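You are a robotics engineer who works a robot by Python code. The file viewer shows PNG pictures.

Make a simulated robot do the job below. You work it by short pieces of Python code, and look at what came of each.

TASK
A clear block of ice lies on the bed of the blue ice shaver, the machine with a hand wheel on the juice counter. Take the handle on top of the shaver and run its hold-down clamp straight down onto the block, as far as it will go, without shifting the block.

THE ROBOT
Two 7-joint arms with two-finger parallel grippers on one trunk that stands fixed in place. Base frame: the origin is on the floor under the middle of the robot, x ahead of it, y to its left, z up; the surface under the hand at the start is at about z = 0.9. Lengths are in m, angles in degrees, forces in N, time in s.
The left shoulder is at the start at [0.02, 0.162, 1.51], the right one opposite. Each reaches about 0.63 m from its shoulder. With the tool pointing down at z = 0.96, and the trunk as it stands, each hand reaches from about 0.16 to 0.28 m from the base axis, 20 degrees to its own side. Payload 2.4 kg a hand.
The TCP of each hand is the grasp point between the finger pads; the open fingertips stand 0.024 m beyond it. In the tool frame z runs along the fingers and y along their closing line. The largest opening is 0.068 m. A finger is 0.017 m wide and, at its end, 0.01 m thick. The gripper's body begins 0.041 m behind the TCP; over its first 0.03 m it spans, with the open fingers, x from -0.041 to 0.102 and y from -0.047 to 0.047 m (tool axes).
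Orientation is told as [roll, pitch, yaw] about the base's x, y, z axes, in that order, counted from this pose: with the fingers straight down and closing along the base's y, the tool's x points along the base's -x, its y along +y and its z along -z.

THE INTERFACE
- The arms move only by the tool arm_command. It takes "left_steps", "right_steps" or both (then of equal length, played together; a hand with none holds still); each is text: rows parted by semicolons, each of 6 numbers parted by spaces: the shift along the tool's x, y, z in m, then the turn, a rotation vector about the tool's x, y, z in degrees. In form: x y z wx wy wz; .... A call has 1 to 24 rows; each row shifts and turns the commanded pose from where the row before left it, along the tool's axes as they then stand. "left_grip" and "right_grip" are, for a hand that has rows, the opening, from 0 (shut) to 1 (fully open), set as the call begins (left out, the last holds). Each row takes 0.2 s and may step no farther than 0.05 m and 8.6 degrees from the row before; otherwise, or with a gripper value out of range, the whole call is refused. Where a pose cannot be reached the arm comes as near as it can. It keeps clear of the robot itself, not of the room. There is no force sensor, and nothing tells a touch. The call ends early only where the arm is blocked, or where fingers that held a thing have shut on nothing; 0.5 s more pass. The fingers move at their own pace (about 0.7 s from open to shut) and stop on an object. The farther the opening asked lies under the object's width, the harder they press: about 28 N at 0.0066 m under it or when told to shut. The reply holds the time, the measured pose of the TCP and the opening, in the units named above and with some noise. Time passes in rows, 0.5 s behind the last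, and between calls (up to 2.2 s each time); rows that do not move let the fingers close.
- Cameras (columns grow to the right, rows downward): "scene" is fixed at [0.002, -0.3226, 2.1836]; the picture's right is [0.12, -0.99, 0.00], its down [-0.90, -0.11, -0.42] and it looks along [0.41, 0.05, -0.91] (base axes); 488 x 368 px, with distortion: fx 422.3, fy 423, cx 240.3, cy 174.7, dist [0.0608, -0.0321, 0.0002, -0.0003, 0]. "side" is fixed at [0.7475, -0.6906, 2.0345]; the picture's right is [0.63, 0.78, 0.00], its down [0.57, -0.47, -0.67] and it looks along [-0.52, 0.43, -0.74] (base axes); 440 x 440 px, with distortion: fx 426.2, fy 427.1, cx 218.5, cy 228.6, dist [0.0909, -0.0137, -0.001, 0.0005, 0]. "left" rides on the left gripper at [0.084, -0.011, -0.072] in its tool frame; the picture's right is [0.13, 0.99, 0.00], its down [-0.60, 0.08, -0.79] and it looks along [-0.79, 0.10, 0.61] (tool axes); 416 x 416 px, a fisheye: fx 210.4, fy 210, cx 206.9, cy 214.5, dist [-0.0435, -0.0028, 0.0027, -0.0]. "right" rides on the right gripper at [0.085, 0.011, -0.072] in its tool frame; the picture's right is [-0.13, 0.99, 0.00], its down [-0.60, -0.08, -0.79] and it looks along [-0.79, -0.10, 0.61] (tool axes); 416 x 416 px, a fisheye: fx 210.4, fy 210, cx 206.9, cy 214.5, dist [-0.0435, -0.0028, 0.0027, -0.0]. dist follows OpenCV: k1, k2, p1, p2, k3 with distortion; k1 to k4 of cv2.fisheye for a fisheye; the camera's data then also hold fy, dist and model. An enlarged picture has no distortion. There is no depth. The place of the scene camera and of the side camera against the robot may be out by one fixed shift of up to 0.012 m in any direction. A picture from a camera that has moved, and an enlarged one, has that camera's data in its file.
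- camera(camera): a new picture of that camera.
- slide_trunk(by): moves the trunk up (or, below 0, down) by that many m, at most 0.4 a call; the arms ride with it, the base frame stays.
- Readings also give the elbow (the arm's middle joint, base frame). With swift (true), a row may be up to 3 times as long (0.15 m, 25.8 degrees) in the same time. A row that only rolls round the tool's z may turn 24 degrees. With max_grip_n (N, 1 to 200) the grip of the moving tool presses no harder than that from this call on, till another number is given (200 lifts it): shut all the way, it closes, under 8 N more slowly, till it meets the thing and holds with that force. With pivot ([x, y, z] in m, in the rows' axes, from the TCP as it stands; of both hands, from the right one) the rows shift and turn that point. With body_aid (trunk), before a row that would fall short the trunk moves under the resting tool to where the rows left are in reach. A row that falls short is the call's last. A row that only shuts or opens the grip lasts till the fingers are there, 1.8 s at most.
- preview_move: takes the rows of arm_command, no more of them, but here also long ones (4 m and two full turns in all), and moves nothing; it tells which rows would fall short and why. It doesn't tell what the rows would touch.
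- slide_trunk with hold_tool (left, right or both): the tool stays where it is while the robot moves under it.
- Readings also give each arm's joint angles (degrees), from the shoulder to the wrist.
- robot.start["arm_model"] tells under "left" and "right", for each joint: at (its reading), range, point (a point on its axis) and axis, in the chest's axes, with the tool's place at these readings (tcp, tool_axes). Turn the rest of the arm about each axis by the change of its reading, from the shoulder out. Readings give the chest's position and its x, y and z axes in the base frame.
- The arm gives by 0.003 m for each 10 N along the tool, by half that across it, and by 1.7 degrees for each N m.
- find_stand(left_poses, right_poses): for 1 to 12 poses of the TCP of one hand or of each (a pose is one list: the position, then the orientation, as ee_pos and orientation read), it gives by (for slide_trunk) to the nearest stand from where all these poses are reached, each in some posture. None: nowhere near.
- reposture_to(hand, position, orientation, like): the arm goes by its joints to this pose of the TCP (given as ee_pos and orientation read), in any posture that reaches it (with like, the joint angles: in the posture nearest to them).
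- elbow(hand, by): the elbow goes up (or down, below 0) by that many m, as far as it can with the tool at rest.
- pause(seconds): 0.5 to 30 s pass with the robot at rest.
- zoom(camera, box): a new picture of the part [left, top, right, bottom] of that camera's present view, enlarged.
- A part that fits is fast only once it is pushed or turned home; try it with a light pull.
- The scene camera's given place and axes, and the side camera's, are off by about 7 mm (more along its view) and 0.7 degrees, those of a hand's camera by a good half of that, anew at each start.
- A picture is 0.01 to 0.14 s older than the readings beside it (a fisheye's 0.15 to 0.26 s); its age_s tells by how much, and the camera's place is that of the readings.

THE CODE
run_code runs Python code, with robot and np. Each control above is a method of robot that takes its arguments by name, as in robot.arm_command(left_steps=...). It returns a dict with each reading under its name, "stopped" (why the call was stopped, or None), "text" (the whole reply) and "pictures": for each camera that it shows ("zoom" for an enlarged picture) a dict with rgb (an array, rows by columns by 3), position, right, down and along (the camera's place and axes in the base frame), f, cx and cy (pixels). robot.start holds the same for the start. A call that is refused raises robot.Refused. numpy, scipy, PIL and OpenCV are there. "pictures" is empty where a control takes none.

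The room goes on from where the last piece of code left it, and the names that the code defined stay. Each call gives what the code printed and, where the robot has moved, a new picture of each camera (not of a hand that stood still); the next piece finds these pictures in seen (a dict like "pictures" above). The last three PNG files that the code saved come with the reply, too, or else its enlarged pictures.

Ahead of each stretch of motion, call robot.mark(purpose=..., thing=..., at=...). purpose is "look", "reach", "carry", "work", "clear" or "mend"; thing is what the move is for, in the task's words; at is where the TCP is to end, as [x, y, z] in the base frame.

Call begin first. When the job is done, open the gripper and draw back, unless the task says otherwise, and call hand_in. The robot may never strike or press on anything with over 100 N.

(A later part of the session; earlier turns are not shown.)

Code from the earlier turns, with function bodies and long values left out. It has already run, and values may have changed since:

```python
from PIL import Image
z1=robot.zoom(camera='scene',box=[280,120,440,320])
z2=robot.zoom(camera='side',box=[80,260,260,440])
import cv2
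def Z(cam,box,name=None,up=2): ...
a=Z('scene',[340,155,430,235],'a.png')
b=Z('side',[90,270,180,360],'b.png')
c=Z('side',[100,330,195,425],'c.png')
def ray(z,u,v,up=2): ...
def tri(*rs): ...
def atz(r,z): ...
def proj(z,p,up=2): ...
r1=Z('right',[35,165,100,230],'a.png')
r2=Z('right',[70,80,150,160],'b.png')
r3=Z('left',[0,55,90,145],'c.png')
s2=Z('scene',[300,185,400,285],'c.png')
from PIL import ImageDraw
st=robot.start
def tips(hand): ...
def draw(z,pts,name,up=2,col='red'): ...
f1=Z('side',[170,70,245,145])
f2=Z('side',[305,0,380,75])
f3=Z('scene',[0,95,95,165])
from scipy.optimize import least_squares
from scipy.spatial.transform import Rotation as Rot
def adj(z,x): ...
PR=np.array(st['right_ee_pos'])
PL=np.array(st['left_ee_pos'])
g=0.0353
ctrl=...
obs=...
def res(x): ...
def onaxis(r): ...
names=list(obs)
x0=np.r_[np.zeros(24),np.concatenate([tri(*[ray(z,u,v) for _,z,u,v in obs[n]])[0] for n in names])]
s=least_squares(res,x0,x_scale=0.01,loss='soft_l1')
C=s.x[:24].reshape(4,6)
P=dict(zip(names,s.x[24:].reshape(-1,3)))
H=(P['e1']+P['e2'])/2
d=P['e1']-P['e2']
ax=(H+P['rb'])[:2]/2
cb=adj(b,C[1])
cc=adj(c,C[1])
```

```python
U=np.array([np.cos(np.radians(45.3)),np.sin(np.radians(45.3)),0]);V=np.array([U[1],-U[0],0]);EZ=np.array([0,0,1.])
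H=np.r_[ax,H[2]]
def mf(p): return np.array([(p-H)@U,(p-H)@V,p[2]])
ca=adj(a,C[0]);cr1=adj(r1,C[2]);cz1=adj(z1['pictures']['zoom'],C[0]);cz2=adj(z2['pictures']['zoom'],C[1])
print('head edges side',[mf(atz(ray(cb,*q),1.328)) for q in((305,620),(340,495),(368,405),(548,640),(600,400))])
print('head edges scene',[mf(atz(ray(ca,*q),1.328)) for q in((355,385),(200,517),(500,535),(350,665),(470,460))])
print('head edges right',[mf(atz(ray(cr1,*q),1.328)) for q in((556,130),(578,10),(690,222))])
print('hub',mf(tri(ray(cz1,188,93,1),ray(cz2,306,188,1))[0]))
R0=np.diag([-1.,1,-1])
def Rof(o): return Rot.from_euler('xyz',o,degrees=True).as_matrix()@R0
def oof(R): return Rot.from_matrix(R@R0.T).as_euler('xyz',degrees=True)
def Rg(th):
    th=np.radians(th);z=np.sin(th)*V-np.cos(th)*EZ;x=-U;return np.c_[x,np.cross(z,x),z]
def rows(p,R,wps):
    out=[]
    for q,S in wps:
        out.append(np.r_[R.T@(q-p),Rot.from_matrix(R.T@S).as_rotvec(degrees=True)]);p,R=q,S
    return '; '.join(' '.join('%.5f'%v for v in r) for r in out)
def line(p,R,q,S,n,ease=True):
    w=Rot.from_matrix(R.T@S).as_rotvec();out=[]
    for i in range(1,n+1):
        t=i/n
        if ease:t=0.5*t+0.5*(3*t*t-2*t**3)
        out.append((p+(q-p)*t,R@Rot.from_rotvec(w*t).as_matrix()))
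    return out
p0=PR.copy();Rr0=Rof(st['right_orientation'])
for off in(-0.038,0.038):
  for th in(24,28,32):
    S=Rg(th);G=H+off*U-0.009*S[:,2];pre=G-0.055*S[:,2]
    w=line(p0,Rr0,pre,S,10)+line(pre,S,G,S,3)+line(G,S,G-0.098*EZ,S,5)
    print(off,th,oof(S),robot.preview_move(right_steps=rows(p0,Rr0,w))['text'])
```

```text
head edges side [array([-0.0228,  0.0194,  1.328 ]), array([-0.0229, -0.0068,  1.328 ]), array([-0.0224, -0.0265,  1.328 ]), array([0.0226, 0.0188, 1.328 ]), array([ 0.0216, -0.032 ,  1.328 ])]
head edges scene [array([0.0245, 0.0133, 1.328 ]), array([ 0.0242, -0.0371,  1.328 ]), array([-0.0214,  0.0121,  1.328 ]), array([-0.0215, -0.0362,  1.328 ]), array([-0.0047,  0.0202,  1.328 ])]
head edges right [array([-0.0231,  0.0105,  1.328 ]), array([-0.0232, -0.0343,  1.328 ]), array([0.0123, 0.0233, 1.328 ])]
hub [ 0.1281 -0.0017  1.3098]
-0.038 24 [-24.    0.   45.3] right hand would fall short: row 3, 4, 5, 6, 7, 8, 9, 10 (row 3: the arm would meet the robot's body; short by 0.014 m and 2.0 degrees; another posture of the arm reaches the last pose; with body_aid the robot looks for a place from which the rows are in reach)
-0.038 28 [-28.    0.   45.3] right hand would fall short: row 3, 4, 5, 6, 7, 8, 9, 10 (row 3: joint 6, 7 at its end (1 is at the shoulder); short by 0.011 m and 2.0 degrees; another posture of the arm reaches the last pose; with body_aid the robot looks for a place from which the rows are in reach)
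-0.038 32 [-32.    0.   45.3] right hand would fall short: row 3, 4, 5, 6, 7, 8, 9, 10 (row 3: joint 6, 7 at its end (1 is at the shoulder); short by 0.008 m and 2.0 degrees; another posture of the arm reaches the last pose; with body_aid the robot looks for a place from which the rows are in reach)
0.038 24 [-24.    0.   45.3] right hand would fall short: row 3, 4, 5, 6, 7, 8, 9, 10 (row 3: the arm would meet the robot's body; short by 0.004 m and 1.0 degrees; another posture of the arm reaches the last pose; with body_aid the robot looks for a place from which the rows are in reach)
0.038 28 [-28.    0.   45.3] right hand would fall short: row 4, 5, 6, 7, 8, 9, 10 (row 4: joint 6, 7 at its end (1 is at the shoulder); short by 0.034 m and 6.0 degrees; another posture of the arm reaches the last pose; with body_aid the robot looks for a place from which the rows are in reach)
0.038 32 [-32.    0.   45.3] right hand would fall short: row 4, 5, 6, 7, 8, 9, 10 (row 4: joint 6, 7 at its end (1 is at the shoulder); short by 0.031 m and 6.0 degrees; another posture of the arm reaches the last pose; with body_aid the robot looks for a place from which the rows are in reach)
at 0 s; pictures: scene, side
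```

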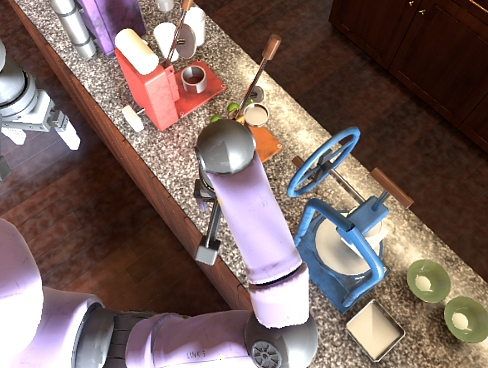

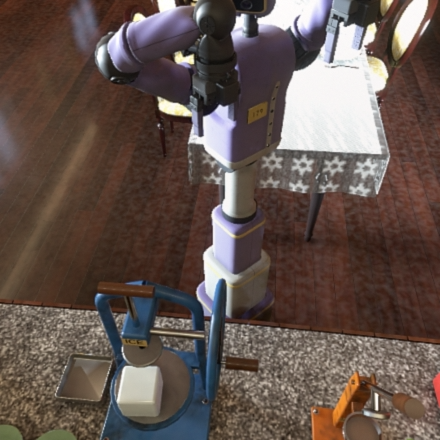

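```python
AM=st['arm_model']['right'];CP=np.array(st['chest position']);CA=np.array(st['chest axes']).T
def fk(q,CP=CP):
    R=np.eye(3);t=np.zeros(3);pts=[]
    for i in range(7):
        pt=np.array(AM['point'][i]);axs=np.array(AM['axis'][i]);axs/=np.linalg.norm(axs)
        pts.append(CP+CA@(R@pt+t))
        Q=Rot.from_rotvec(axs*np.radians(q[i]-AM['at'][i])).as_matrix()
        t=t+R@(pt-Q@pt);R=R@Q
    return CP+CA@(R@np.array(AM['tcp'])+t),CA@R@np.array(AM['tool_axes']).T,pts
rg=np.array(AM['range'])
def ik(p,S,q0):
    def f(q):
        a_,b_,_=fk(q);return np.r_[(a_-p)*1000,Rot.from_matrix(b_.T@S).as_rotvec(degrees=True)*3,(q-q0)*0.02]
    s=least_squares(f,np.clip(q0,rg[:,0]+.01,rg[:,1]-.01),bounds=(rg[:,0],rg[:,1]));return s.x,np.linalg.norm(s.fun[:6])
def Rg(th):
    th=np.radians(th);z=np.sin(th)*V-np.cos(th)*EZ;x=U;return np.c_[x,np.cross(z,x),z]
print(fk(np.array(AM['at']))[0])
for off in(-0.036,0):
  for th in(25,30,35):
    S=Rg(th);G=H+off*U-0.009*S[:,2];pre=G-0.055*S[:,2]
    w=line(p0,Rr0,pre,S,17,False)+line(pre,S,G,S,2)+line(G,S,G-0.098*EZ,S,4)
    print(off,th,oof(S),robot.preview_move(right_steps=rows(p0,Rr0,w))['text'])
    q=np.array(AM['at'])
    for i,(p,R) in enumerate(w):
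        q,e=ik(p,R,q)
        if i in(16,18,22) or e>1: print('   ',i,q.round(0),round(e,1),fk(q)[2][3])
```

```text
[ 0.2234 -0.2716  1.5949]
-0.036 25 [  25.     0.  -134.7] every row is in reach
    16 [-26. 114.  24.  44. -77.  77. -79.] 0.0 [ 0.0885 -0.3769  1.5951]
    18 [-45. 115.  29.  34. -67.  69. -85.] 0.0 [ 0.1161 -0.3739  1.5728]
    22 [-58. 109.  29.  44. -65.  52. -80.] 0.0 [ 0.1079 -0.3846  1.5381]
-0.036 30 [  30.     0.  -134.7] every row is in reach
    16 [-12. 106.  21.  59. -91.  77. -71.] 0.0 [ 0.0599 -0.3897  1.5782]
    18 [-33. 108.  25.  49. -80.  64. -76.] 0.0 [ 0.0867 -0.3857  1.5702]
    22 [-47. 104.  23.  54. -77.  47. -71.] 0.0 [ 0.0858 -0.3921  1.5379]
-0.036 35 [  35.     0.  -134.7] every row is in reach
    16 [   2.   97.   19.   70. -105.   80.  -66.] 0.0 [ 0.0439 -0.3989  1.5472]
    18 [-22. 103.  21.  59. -91.  62. -69.] 0.0 [ 0.0658 -0.3935  1.5589]
    22 [-37.  99.  18.  62. -90.  44. -63.] 0.0 [ 0.0672 -0.3973  1.5313]
0 25 [  25.     0.  -134.7] every row is in reach
    16 [-28. 117.  23.  49. -74.  76. -72.] 0.0 [ 0.0971 -0.3707  1.6028]
    18 [-45. 118.  27.  41. -67.  67. -77.] 0.0 [ 0.1218 -0.3689  1.5802]
    22 [-57. 112.  27.  49. -66.  51. -72.] 0.0 [ 0.1189 -0.3789  1.5457]
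0 30 [  30.     0.  -134.7] every row is in reach
    16 [-17. 110.  21.  63. -87.  74. -64.] 0.0 [ 0.0709 -0.3834  1.5906]
    18 [-35. 112.  25.  53. -79.  63. -68.] 0.0 [ 0.0973 -0.3799  1.5784]
    22 [-50. 108.  23.  58. -78.  46. -63.] 0.0 [ 0.1    -0.3864  1.5462]
0 35 [  35.     0.  -134.7] every row is in reach
    16 [ -8. 103.  20.  73. -99.  75. -58.] 0.0 [ 0.0528 -0.3936  1.5682]
    18 [-27. 107.  23.  62. -90.  60. -62.] 0.0 [ 0.0784 -0.3881  1.5699]
    22 [-43. 104.  20.  65. -91.  42. -54.] 0.0 [ 0.084  -0.3921  1.5422]
at 0 s; pictures: scene, side
```

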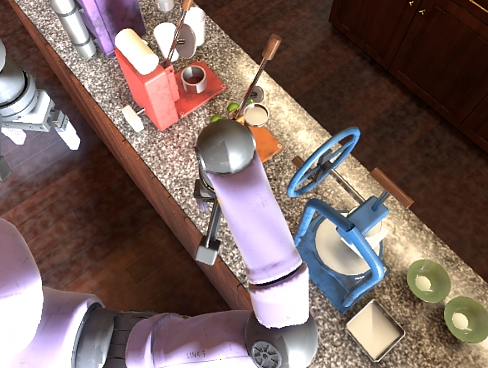

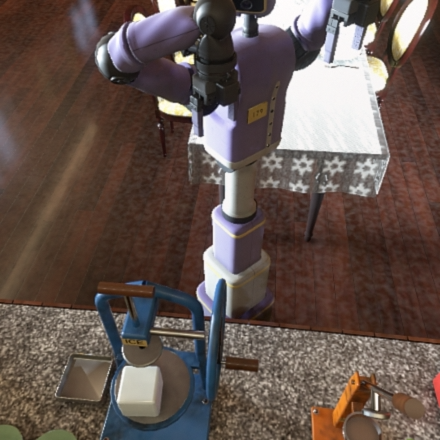

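```python
S=Rg(27);off=-0.035
G=H+off*U-0.009*S[:,2];pre=G-0.05*S[:,2]
w=line(p0,Rr0,pre,S,21,True)
txt=rows(p0,Rr0,w)
print(robot.preview_move(right_steps=txt)['text'])
print(max(np.linalg.norm([float(v) for v in r.split()[3:]]) for r in txt.split(';')))
robot.mark(purpose='reach',thing='handle on top of the shaver',at=pre.tolist())
r=robot.arm_command(right_steps=txt,right_grip=0.68)
cur=pre.copy()
print(pre,oof(S));print(r['text'])
```

```text
every row is in reach
8.103586263013433
[ 0.3042 -0.5649  1.4932] [  27.     0.  -134.7]
clock: 4.8
left_ee_pos: [0.2773, -0.0082, 1.6609]
left_orientation: [0.1, 0.1, 0.0]
left_finger_gap: 0.0676
left_joint angles: [150.2, 0.8, -109.2, 51.2, 148.3, -114.9, 53.3]
left_elbow: [0.1468, 0.1405, 1.7147]
right_ee_pos: [0.3047, -0.5668, 1.4937]
right_orientation: [26.9, 0.1, -134.9]
right_finger_gap: 0.0462
right_joint angles: [-14.1, 115.4, 5.9, 52.9, -71.3, 71.0, -75.4]
right_elbow: [0.0702, -0.3786, 1.6067]
right joints allow a turn about the tool's z of: [260.0, -90.0]
trunk travel left (down, up): [-0.723, 0.127]
chest position: [0.0061, -0.0044, 1.5096]
chest axes: [[1.0, 0.0, -0.0051], [0.0, 1.0, 0.0031], [0.0051, -0.0031, 1.0]]
at 5 s; pictures: scene, right, side
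```

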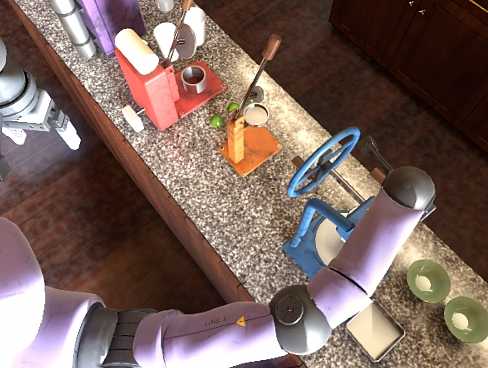

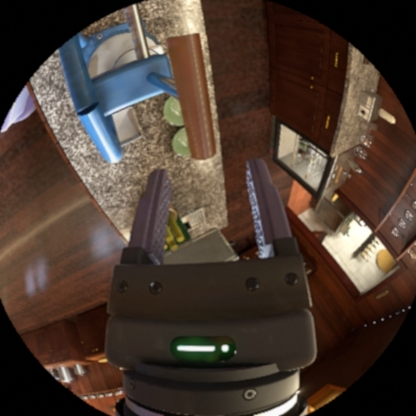

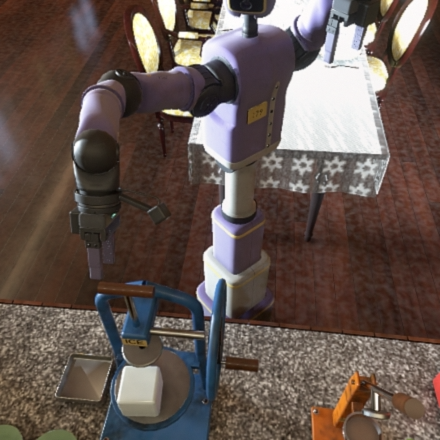

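```python
def ring(cn,rad,A,B,n=16): return [cn+rad*(np.cos(t)*A+np.sin(t)*B) for t in np.linspace(0,2*np.pi,n,endpoint=False)]
def handle_pts(Hc): return ring(Hc+0.045*U,0.01,V,EZ)+ring(Hc-0.045*U,0.01,V,EZ)
def tip_pts(r):
    p=np.array(r['right_ee_pos']);R=Rof(r['right_orientation']);g=r['right_finger_gap']/2+0.0013
    return [p+R@[dx,sy*g,0.024] for dx in(-.0085,.0085) for sy in(-1,1)]
def adjR(z,r):
    Q=Rof(r['right_orientation'])@Rr0.T
    return adj(z,np.r_[Q@C[2,:3],Q@C[2,3:]])
h1=Z('right',[110,15,290,195]);draw(adjR(h1,r),handle_pts(H)+tip_pts(r),'a.png')
h2=Z('side',[75,235,165,325]);draw(adj(h2,C[1]),handle_pts(H)+tip_pts(r),'b.png')
h3=Z('right',[50,0,190,140],'c.png')
print(np.array([proj(adjR(h1,r),p) for p in tip_pts(r)]))
print(np.array([proj(adj(h2,C[1]),p) for p in tip_pts(r)]))
```

```text
[[366.7027 809.0829]
 [542.8275 791.9396]
 [348.3103 761.0102]
 [544.1832 739.9301]]
[[276.5666 269.3233]
 [170.5019 399.7587]
 [374.1792 277.5035]
 [274.5635 408.7426]]
at 5 s; pictures: a.png, b.png, c.png
```

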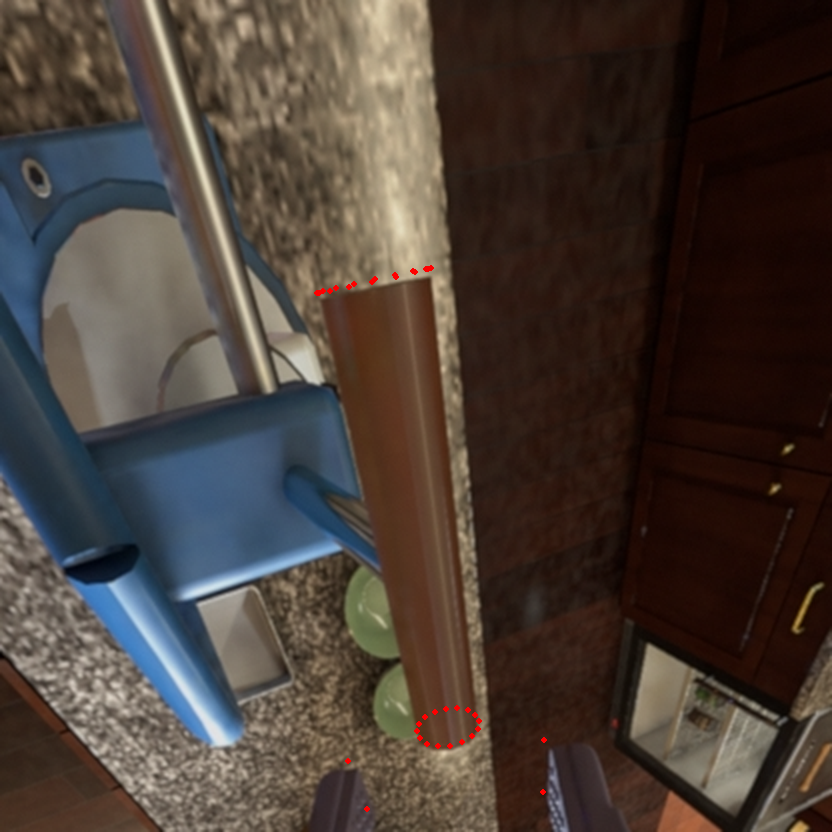

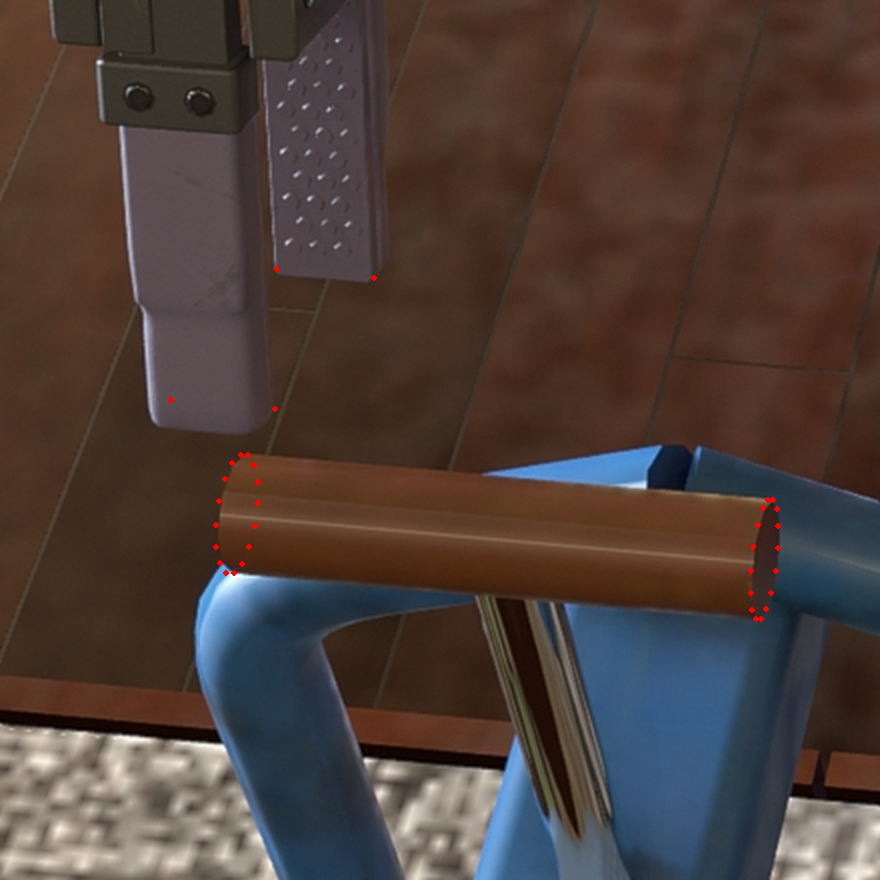

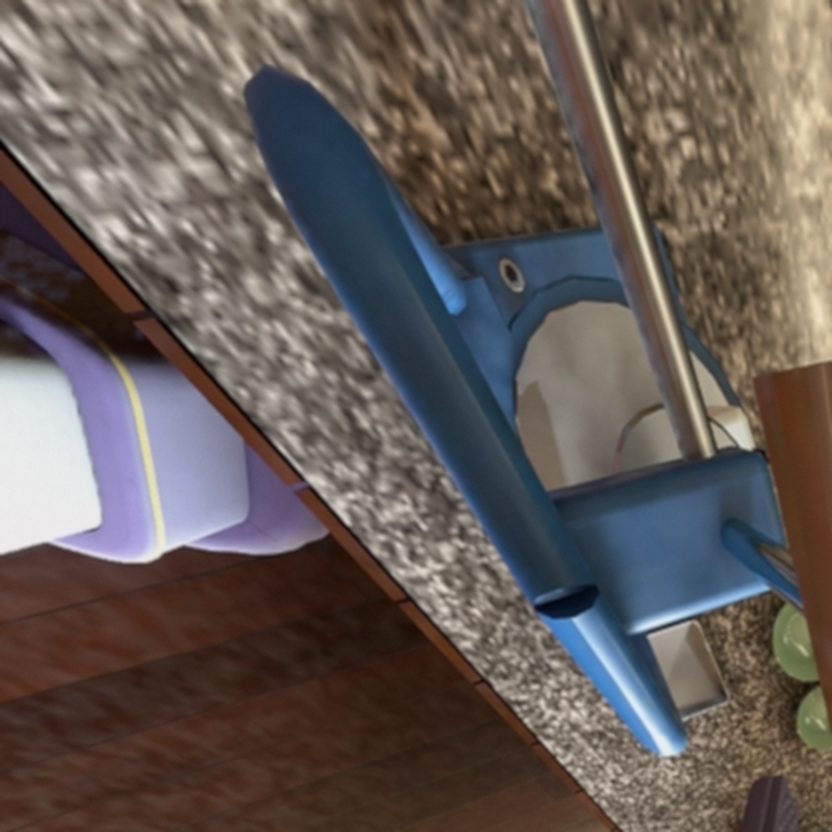

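```python
bias=np.array(r['right_ee_pos'])-cur
Gc=G-bias-0.001*S[:,1]
robot.mark(purpose='reach',thing='handle on top of the shaver',at=G.tolist())
r=robot.arm_command(right_steps=rows(cur,S,line(cur,S,Gc,S,4)));cur=Gc.copy()
print(r['stopped'],mf(np.array(r['right_ee_pos'])),mf(G),r['right_orientation'])
r=robot.arm_command(right_steps='0 0 0 0 0 0',right_grip=0)
print(r['text']);print(mf(np.array(r['right_ee_pos'])))
rg0=r
h1=Z('right',[130,50,290,230],'a.png')
h2=Z('side',[75,245,165,335]);draw(adj(h2,C[1]),handle_pts(H)+tip_pts(r),'b.png')
```

```text
None [-0.0367 -0.003   1.4482] [-0.035  -0.0041  1.4486] [26.9, 0.0, -134.8]
clock: 7.0
left_ee_pos: [0.2769, -0.0078, 1.6609]
left_orientation: [0.0, 0.0, 0.0]
left_finger_gap: 0.0676
left_joint angles: [150.0, 0.6, -109.3, 50.8, 148.2, -115.0, 53.2]
left_elbow: [0.1487, 0.1417, 1.7116]
right_ee_pos: [0.3181, -0.5813, 1.4475]
right_orientation: [26.8, 0.0, -134.8]
right_finger_gap: 0.0192
right_joint angles: [-30.5, 114.0, 11.6, 45.7, -65.5, 63.5, -79.5]
right_elbow: [0.0934, -0.3795, 1.5841]
right joints allow a turn about the tool's z of: [270.0, -90.0]
trunk travel left (down, up): [-0.723, 0.127]
chest position: [0.0042, -0.0031, 1.5102]
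chest axes: [[1.0, 0.0, -0.0046], [0.0001, 1.0, 0.0025], [0.0046, -0.0025, 1.0]]
[-0.0369 -0.0054  1.4475]
at 7 s; pictures: scene, right, side, a.png, b.png
```

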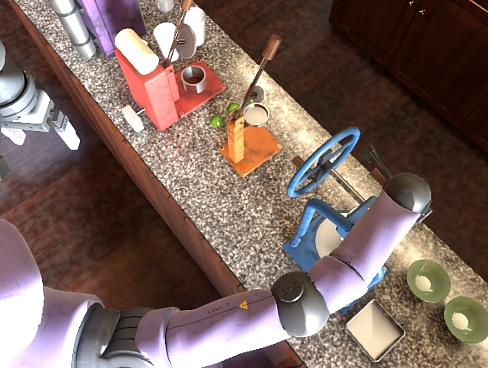

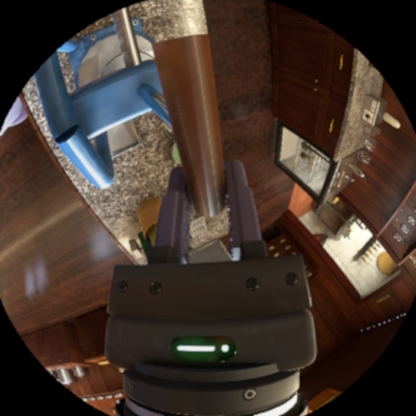

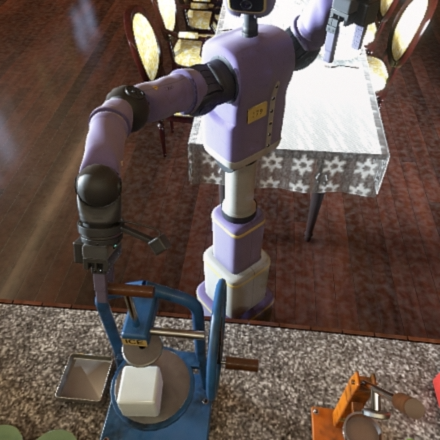

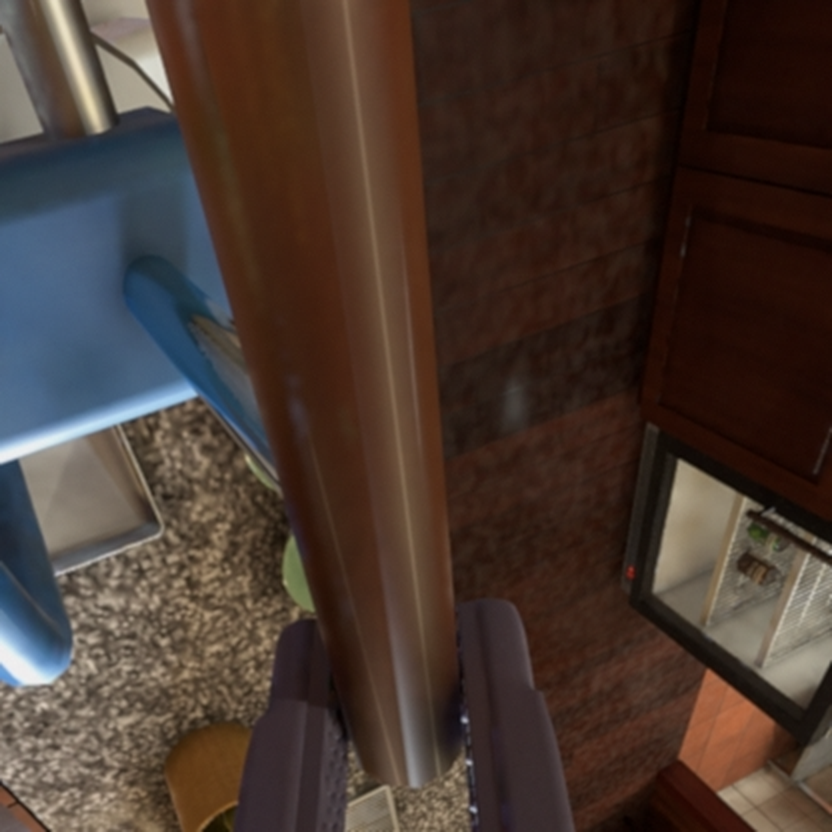

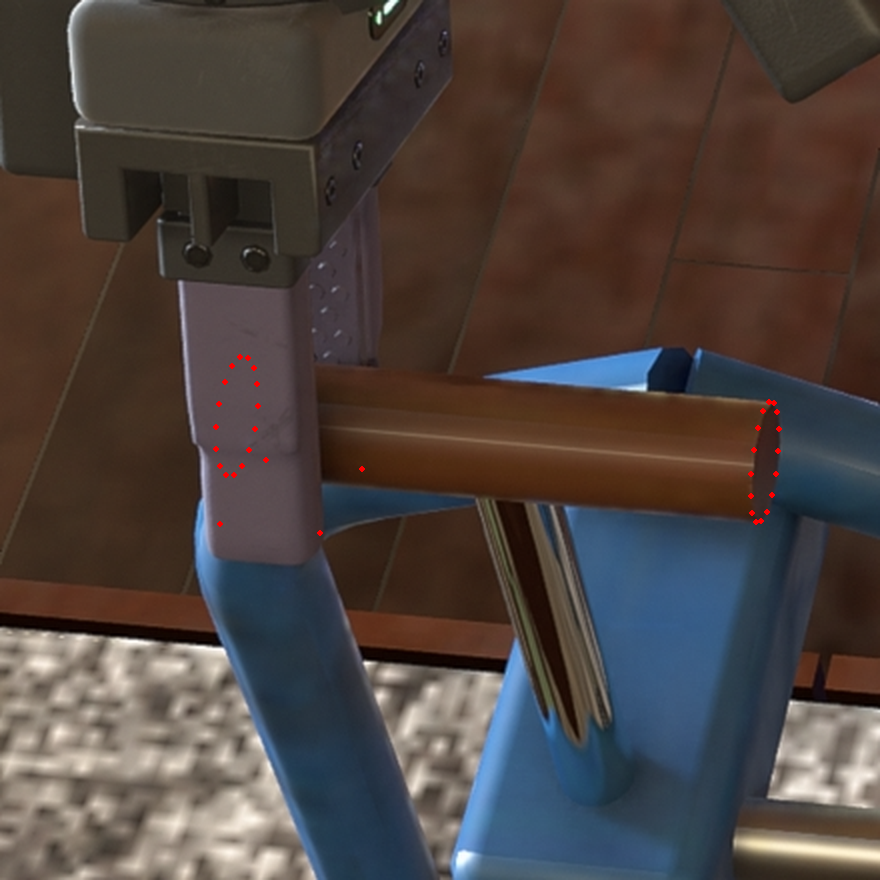

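```python
tgt=cur-0.07*EZ-0.0015*V
robot.mark(purpose='work',thing='hold-down clamp of the shaver',at=(G-0.07*EZ).tolist())
r=robot.arm_command(right_steps=rows(cur,S,line(cur,S,tgt,S,9)));cur=tgt.copy()
print(r['text']);print(mf(np.array(r['right_ee_pos'])),mf(cur),np.array(r['right_ee_pos'])-cur)
dz=r['right_ee_pos'][2]-rg0['right_ee_pos'][2];print(dz)
h1=Z('right',[130,50,290,230],'a.png')
h2=Z('side',[80,265,170,355]);draw(adj(h2,C[1]),handle_pts(H+dz*EZ)+tip_pts(r),'b.png')
c2=Z('side',[100,330,195,425],'c.png')
```

```text
clock: 9.1
left_ee_pos: [0.2776, -0.0083, 1.6608]
left_orientation: [0.1, 0.1, 0.0]
left_finger_gap: 0.0676
left_joint angles: [150.0, 1.0, -109.3, 51.1, 148.2, -115.0, 53.1]
left_elbow: [0.1501, 0.1416, 1.714]
right_ee_pos: [0.3187, -0.5815, 1.3771]
right_orientation: [27.0, -0.2, -135.0]
right_finger_gap: 0.0192
right_joint angles: [-34.4, 108.8, 8.2, 54.3, -68.7, 51.6, -73.4]
right_elbow: [0.0868, -0.3878, 1.5607]
right joints allow a turn about the tool's z of: [290.0, -100.0]
trunk travel left (down, up): [-0.723, 0.127]
chest position: [0.0048, -0.0059, 1.5089]
chest axes: [[1.0, 0.0001, -0.0046], [-0.0001, 1.0, 0.0038], [0.0046, -0.0038, 1.0]]
[-0.0366 -0.0048  1.3771] [-0.034  -0.0082  1.3777] [ 0.0006 -0.0042 -0.0006]
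-0.07040000000000002
at 9 s; pictures: scene, right, side, a.png, b.png, c.png
```

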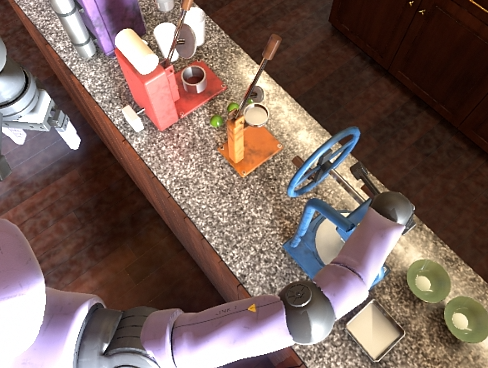

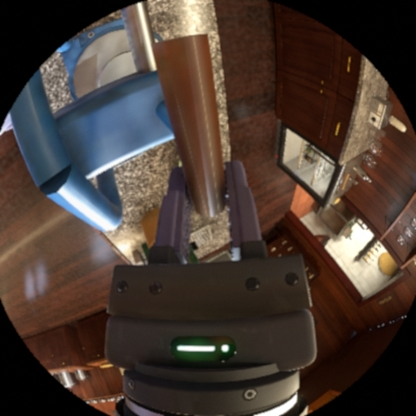

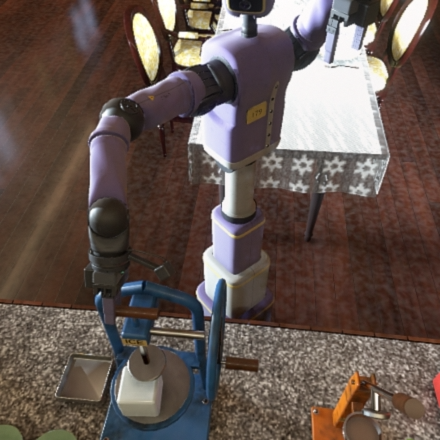

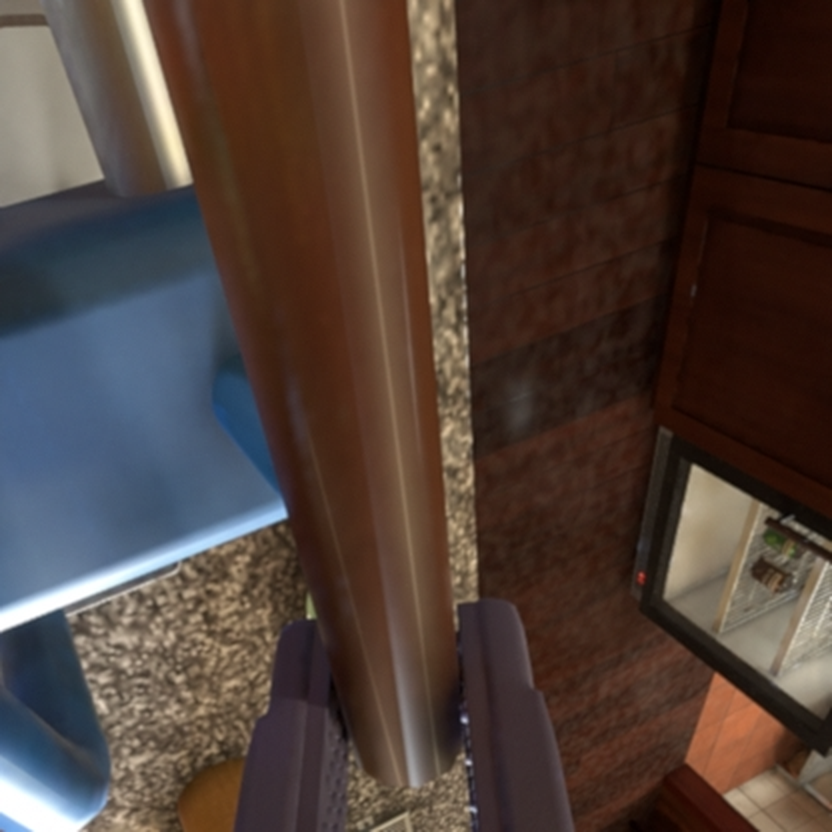

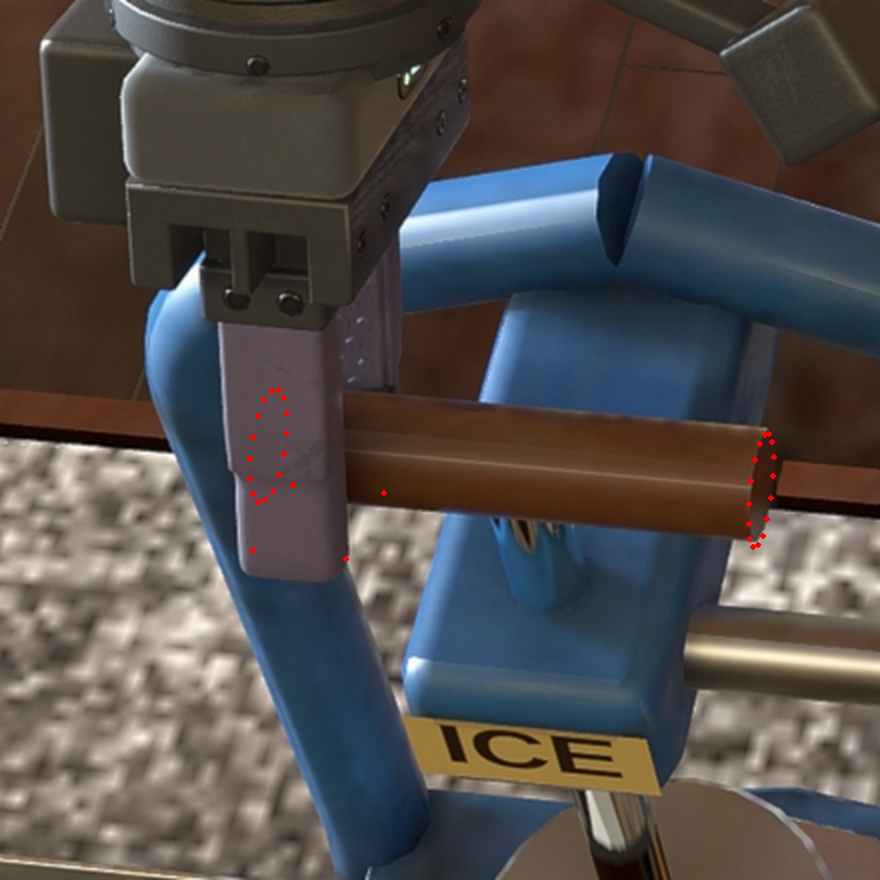

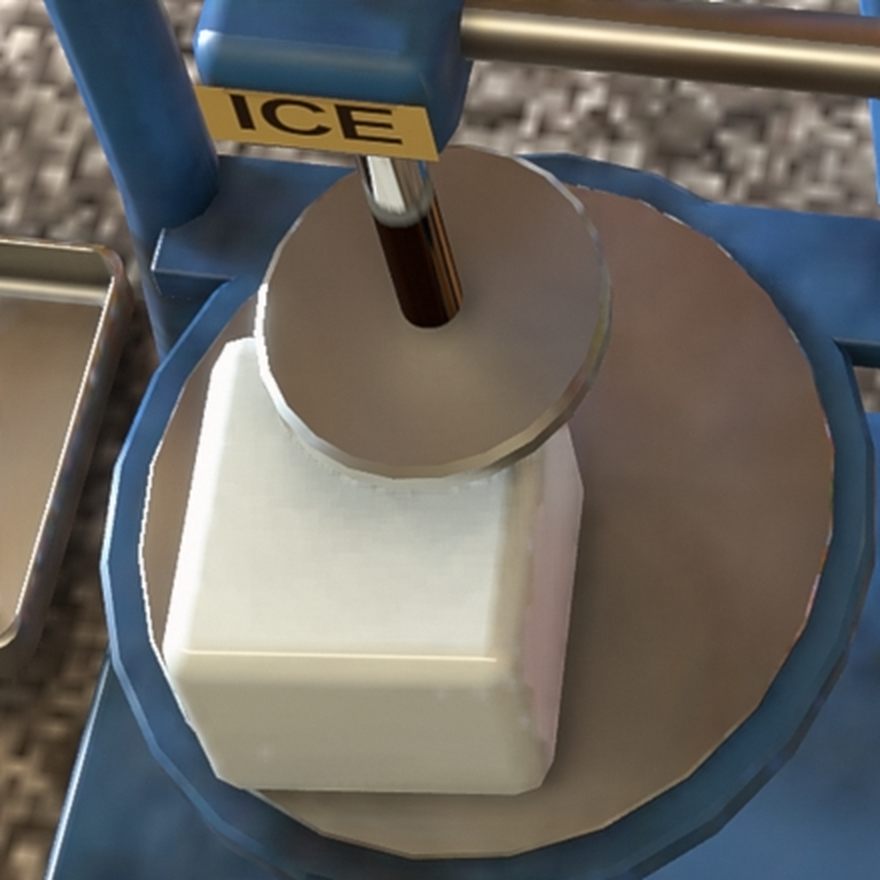

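```python
robot.mark(purpose='work',thing='hold-down clamp of the shaver',at=(G-0.094*EZ).tolist())
log=[]
for st_ in (0.008,0.006,0.006,0.005,0.005):
    tgt=cur-st_*EZ
    r=robot.arm_command(right_steps=rows(cur,S,line(cur,S,tgt,S,2,False)));cur=tgt.copy()
    lag=r['right_ee_pos'][2]-cur[2]
    print(r['stopped'],mf(np.array(r['right_ee_pos'])),round(cur[2],4),'lag',round(lag,4),r['right_orientation'],r['right_finger_gap'],r['chest position'])
    log.append(Z('side',[100,330,195,425]))
    if r['stopped'] or lag>0.002: break
dz=r['right_ee_pos'][2]-rg0['right_ee_pos'][2];print(dz)
h1=Z('right',[130,50,290,230],'a.png')
h2=Z('side',[80,265,170,355]);draw(adj(h2,C[1]),handle_pts(H+dz*EZ)+tip_pts(r),'b.png')
c3=Z('side',[100,330,195,425],'c.png')
```

```text
None [-0.0367 -0.0044  1.3695] 1.3697 lag -0.0002 [27.0, -0.2, -135.0] 0.0192 [0.005, -0.0059, 1.5089]
None [-0.0361 -0.005   1.3618] 1.3637 lag -0.0019 [27.0, -0.2, -135.0] 0.0192 [0.005, -0.0059, 1.5089]
None [-0.037  -0.0044  1.3598] 1.3577 lag 0.0021 [27.0, -0.1, -134.8] 0.0192 [0.0033, -0.0051, 1.5091]
-0.08770000000000011
at 11 s; pictures: scene, right, side, a.png, b.png, c.png
```

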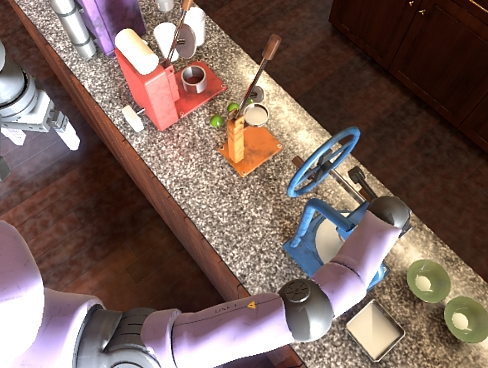

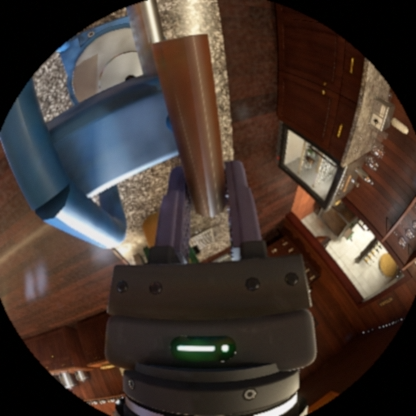

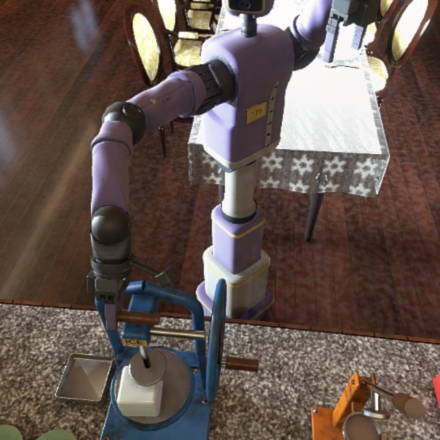

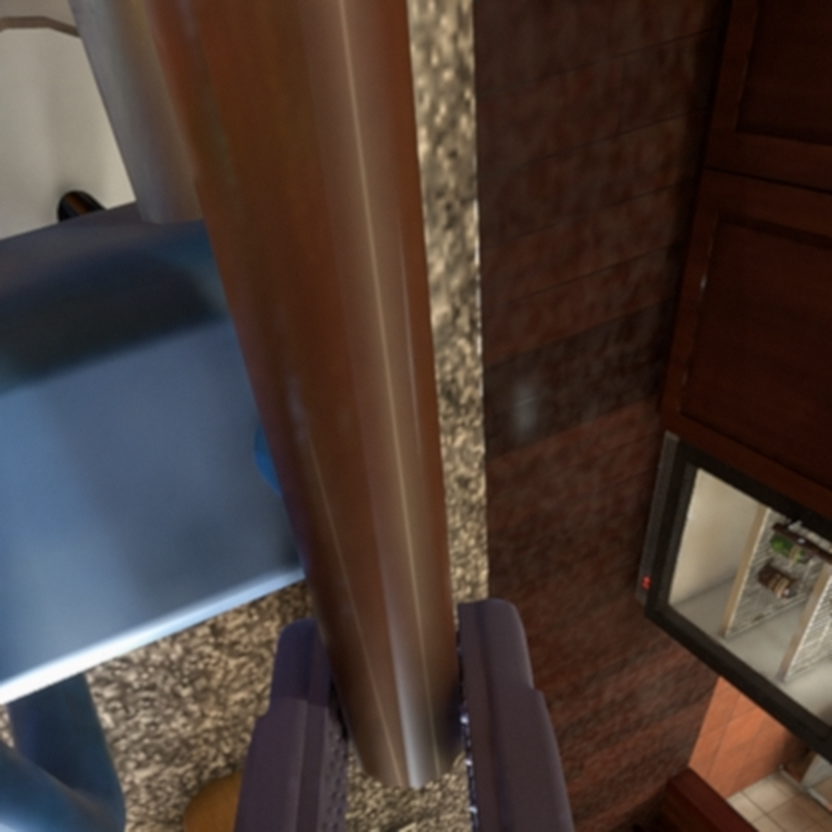

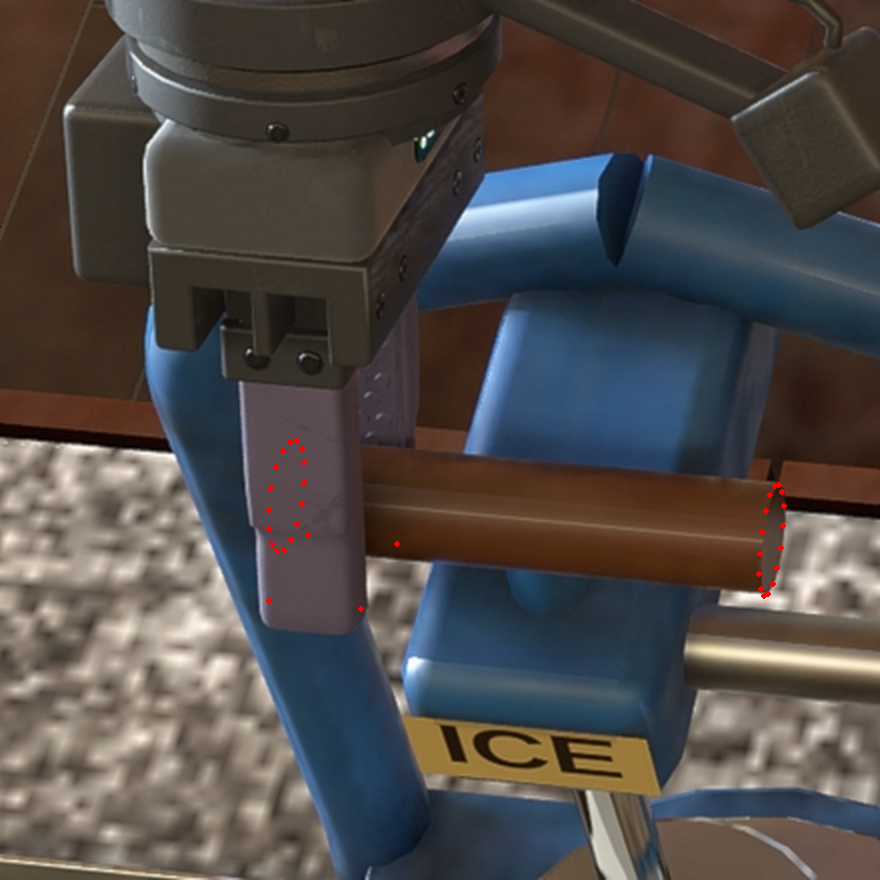

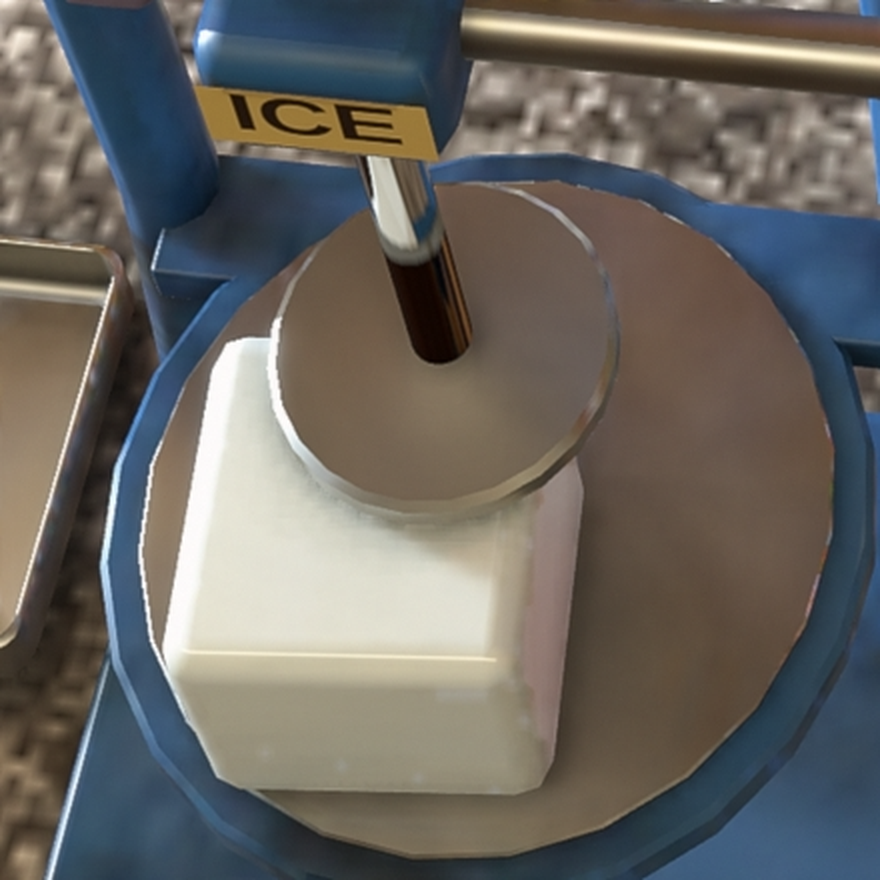

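```python
def shift(z0,z1_,box):
    g0=cv2.cvtColor(z0['rgb'],cv2.COLOR_RGB2GRAY).astype(np.float32);g1=cv2.cvtColor(z1_['rgb'],cv2.COLOR_RGB2GRAY).astype(np.float32)
    k=6;g0=cv2.resize(g0,None,fx=k,fy=k,interpolation=cv2.INTER_CUBIC);g1=cv2.resize(g1,None,fx=k,fy=k,interpolation=cv2.INTER_CUBIC)
    l,t,rr,bb=[int(v/2*k) for v in box];m=22*k
    M=cv2.matchTemplate(g1[t-m:bb+m,l-m:rr+m],g0[t:bb,l:rr],cv2.TM_CCOEFF_NORMED);_,mx,_,loc=cv2.minMaxLoc(M)
    return (np.array(loc)-m)/k*2,round(mx,3)
PB=(400,320,490,385);BB=(150,620,580,810)
print('before',[shift(c3,z,PB) for z in [c2]+log])
tgt=cur-0.004*EZ
r=robot.arm_command(right_steps=rows(cur,S,line(cur,S,tgt,S,3,False)));cur=tgt.copy()
print(r['stopped'],mf(np.array(r['right_ee_pos'])),round(cur[2],4),'lag',r['right_ee_pos'][2]-cur[2],r['right_orientation'],r['right_finger_gap'],r['chest position'])
h1=Z('right',[130,50,290,230],'a.png')
h4=Z('side',[80,265,170,355],'b.png')
c4=Z('side',[100,330,195,425],'c.png')
print('plate',shift(c3,c4,PB),'block vs start',shift(c,c4,BB),'handle',shift(h2,h4,(700,490,800,590)))
print('plate top',onaxis(ray(cc,443,339)))
```

```text
before [(array([-10.3333, -35.6667]), 0.996), (array([ -5.3333, -18.6667]), 0.998), (array([-1.6667, -5.3333]), 0.999), (array([0., 0.]), 1.0)]
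None [-0.037  -0.0044  1.3596] 1.3537 lag 0.005937250663799132 [27.4, 0.0, -134.9] 0.0192 [0.0016, -0.0046, 1.5093]
plate (array([0., 0.]), 1.0) block vs start (array([0., 0.]), 1.0) handle (array([0., 0.]), 0.999)
plate top [ 0.3481 -0.558   1.1582]
at 12 s; pictures: scene, side, a.png, b.png, c.png
```

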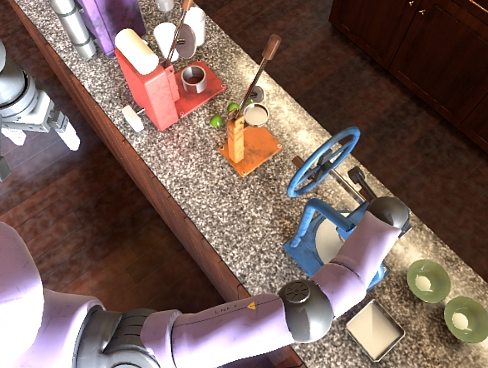

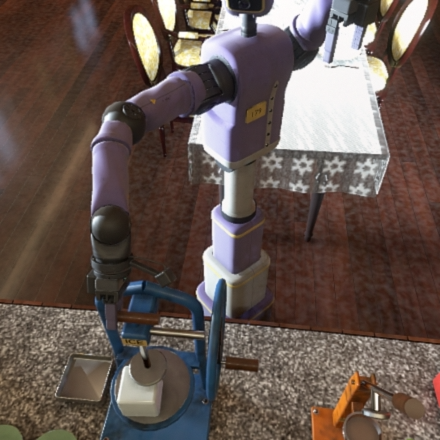

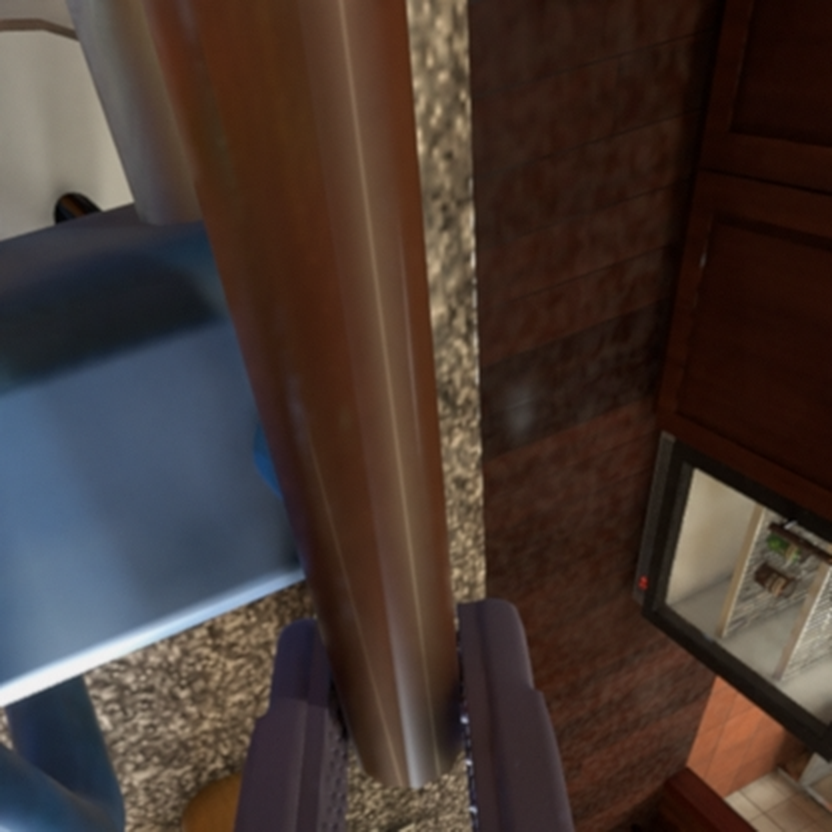

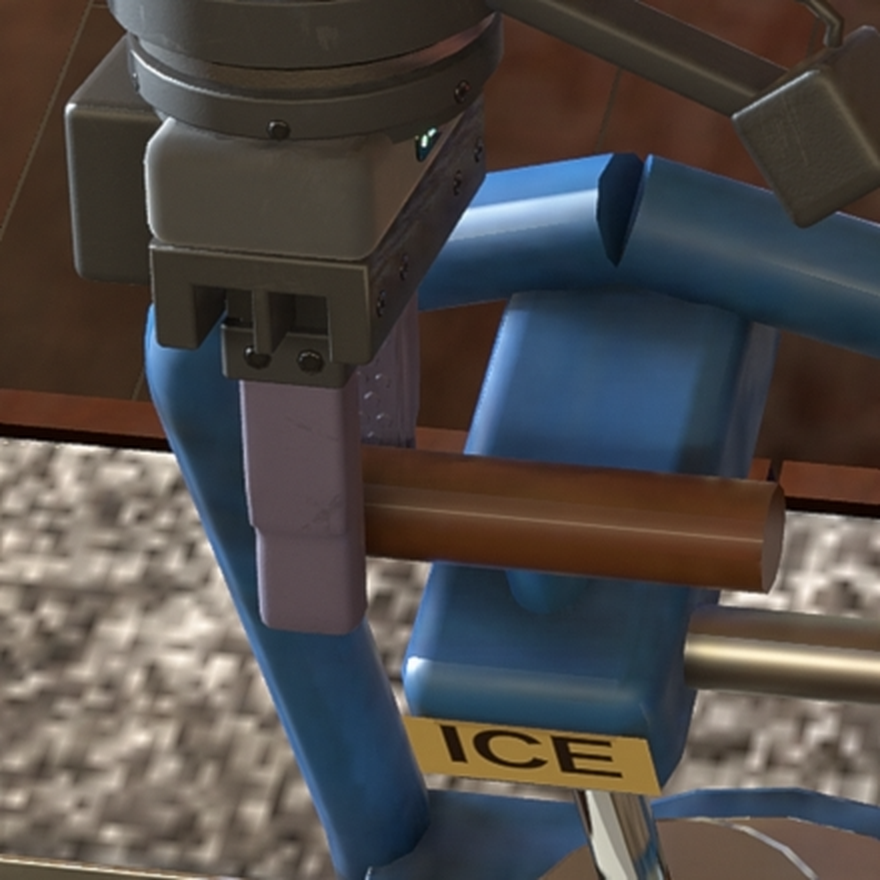

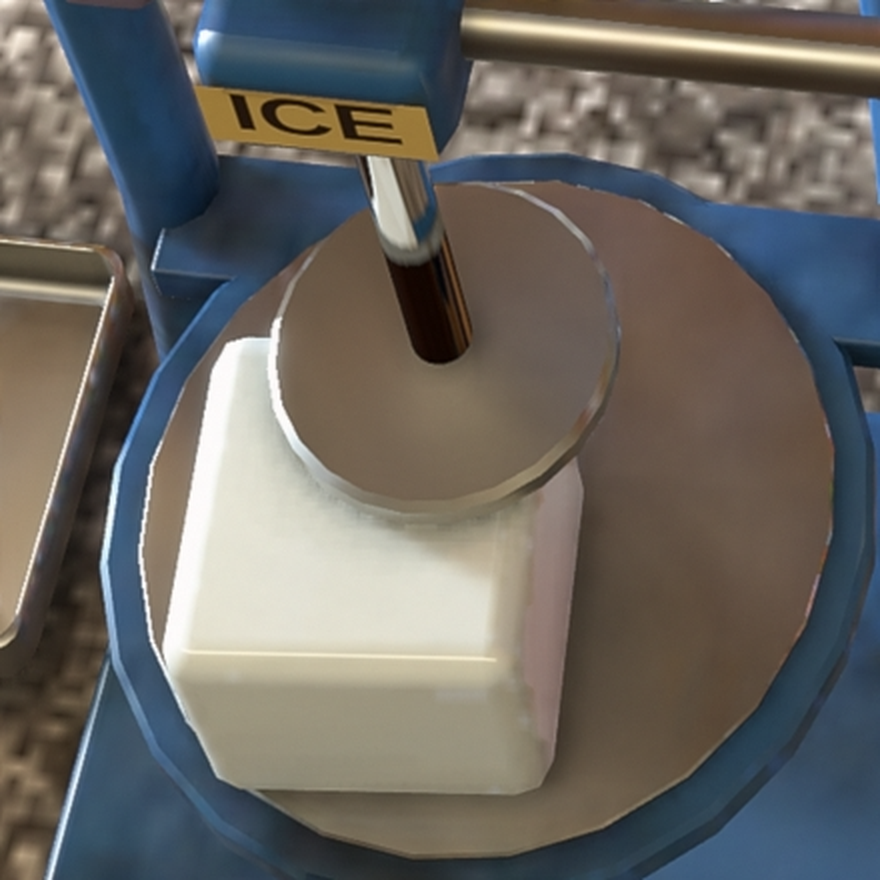

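```python
p1=cur+0.005*EZ+0.001*V
p2=p1-0.13*S[:,2]
w=line(cur,S,p1,S,2,False)+[(p1,S)]*2+line(p1,S,p2,S,7)
txt=rows(cur,S,w)
pv=robot.preview_move(right_steps=txt)['text'];print(pv)
if 'every row' in pv:
    robot.mark(purpose='clear',thing='handle on top of the shaver',at=p2.tolist())
    r=robot.arm_command(right_steps=txt,right_grip=0.65);cur=p2.copy()
    print(r['text'])
    h5=Z('side',[80,265,170,355],'b.png')
    c5=Z('side',[100,330,195,425],'c.png')
    k5=Z('side',[80,260,260,440],'a.png')
    print('plate',shift(c4,c5,PB),'block vs start',shift(c,c5,BB),'handle',shift(h4,h5,(700,490,800,590)))
```

```text
every row is in reach
clock: 15.7
left_ee_pos: [0.2775, -0.0092, 1.6602]
left_orientation: [0.0, 0.0, 0.0]
left_finger_gap: 0.0676
left_joint angles: [150.0, 0.8, -109.2, 51.2, 148.2, -114.9, 53.3]
left_elbow: [0.1471, 0.1427, 1.7128]
right_ee_pos: [0.2756, -0.536, 1.4751]
right_orientation: [27.0, -0.2, -134.9]
right_finger_gap: 0.0445
right_joint angles: [16.9, 115.3, -21.3, 78.9, -78.4, 67.6, -61.9]
right_elbow: [0.0165, -0.3845, 1.6046]
right joints allow a turn about the tool's z of: [270.0, -110.0]
trunk travel left (down, up): [-0.723, 0.127]
chest position: [0.0046, -0.0045, 1.5098]
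chest axes: [[1.0, 0.0, -0.0045], [0.0, 1.0, 0.0028], [0.0045, -0.0028, 1.0]]
plate (array([0., 0.]), 1.0) block vs start (array([0., 0.]), 1.0) handle (array([0., 0.]), 0.975)
at 16 s; pictures: scene, right, side, b.png, c.png, a.png
```

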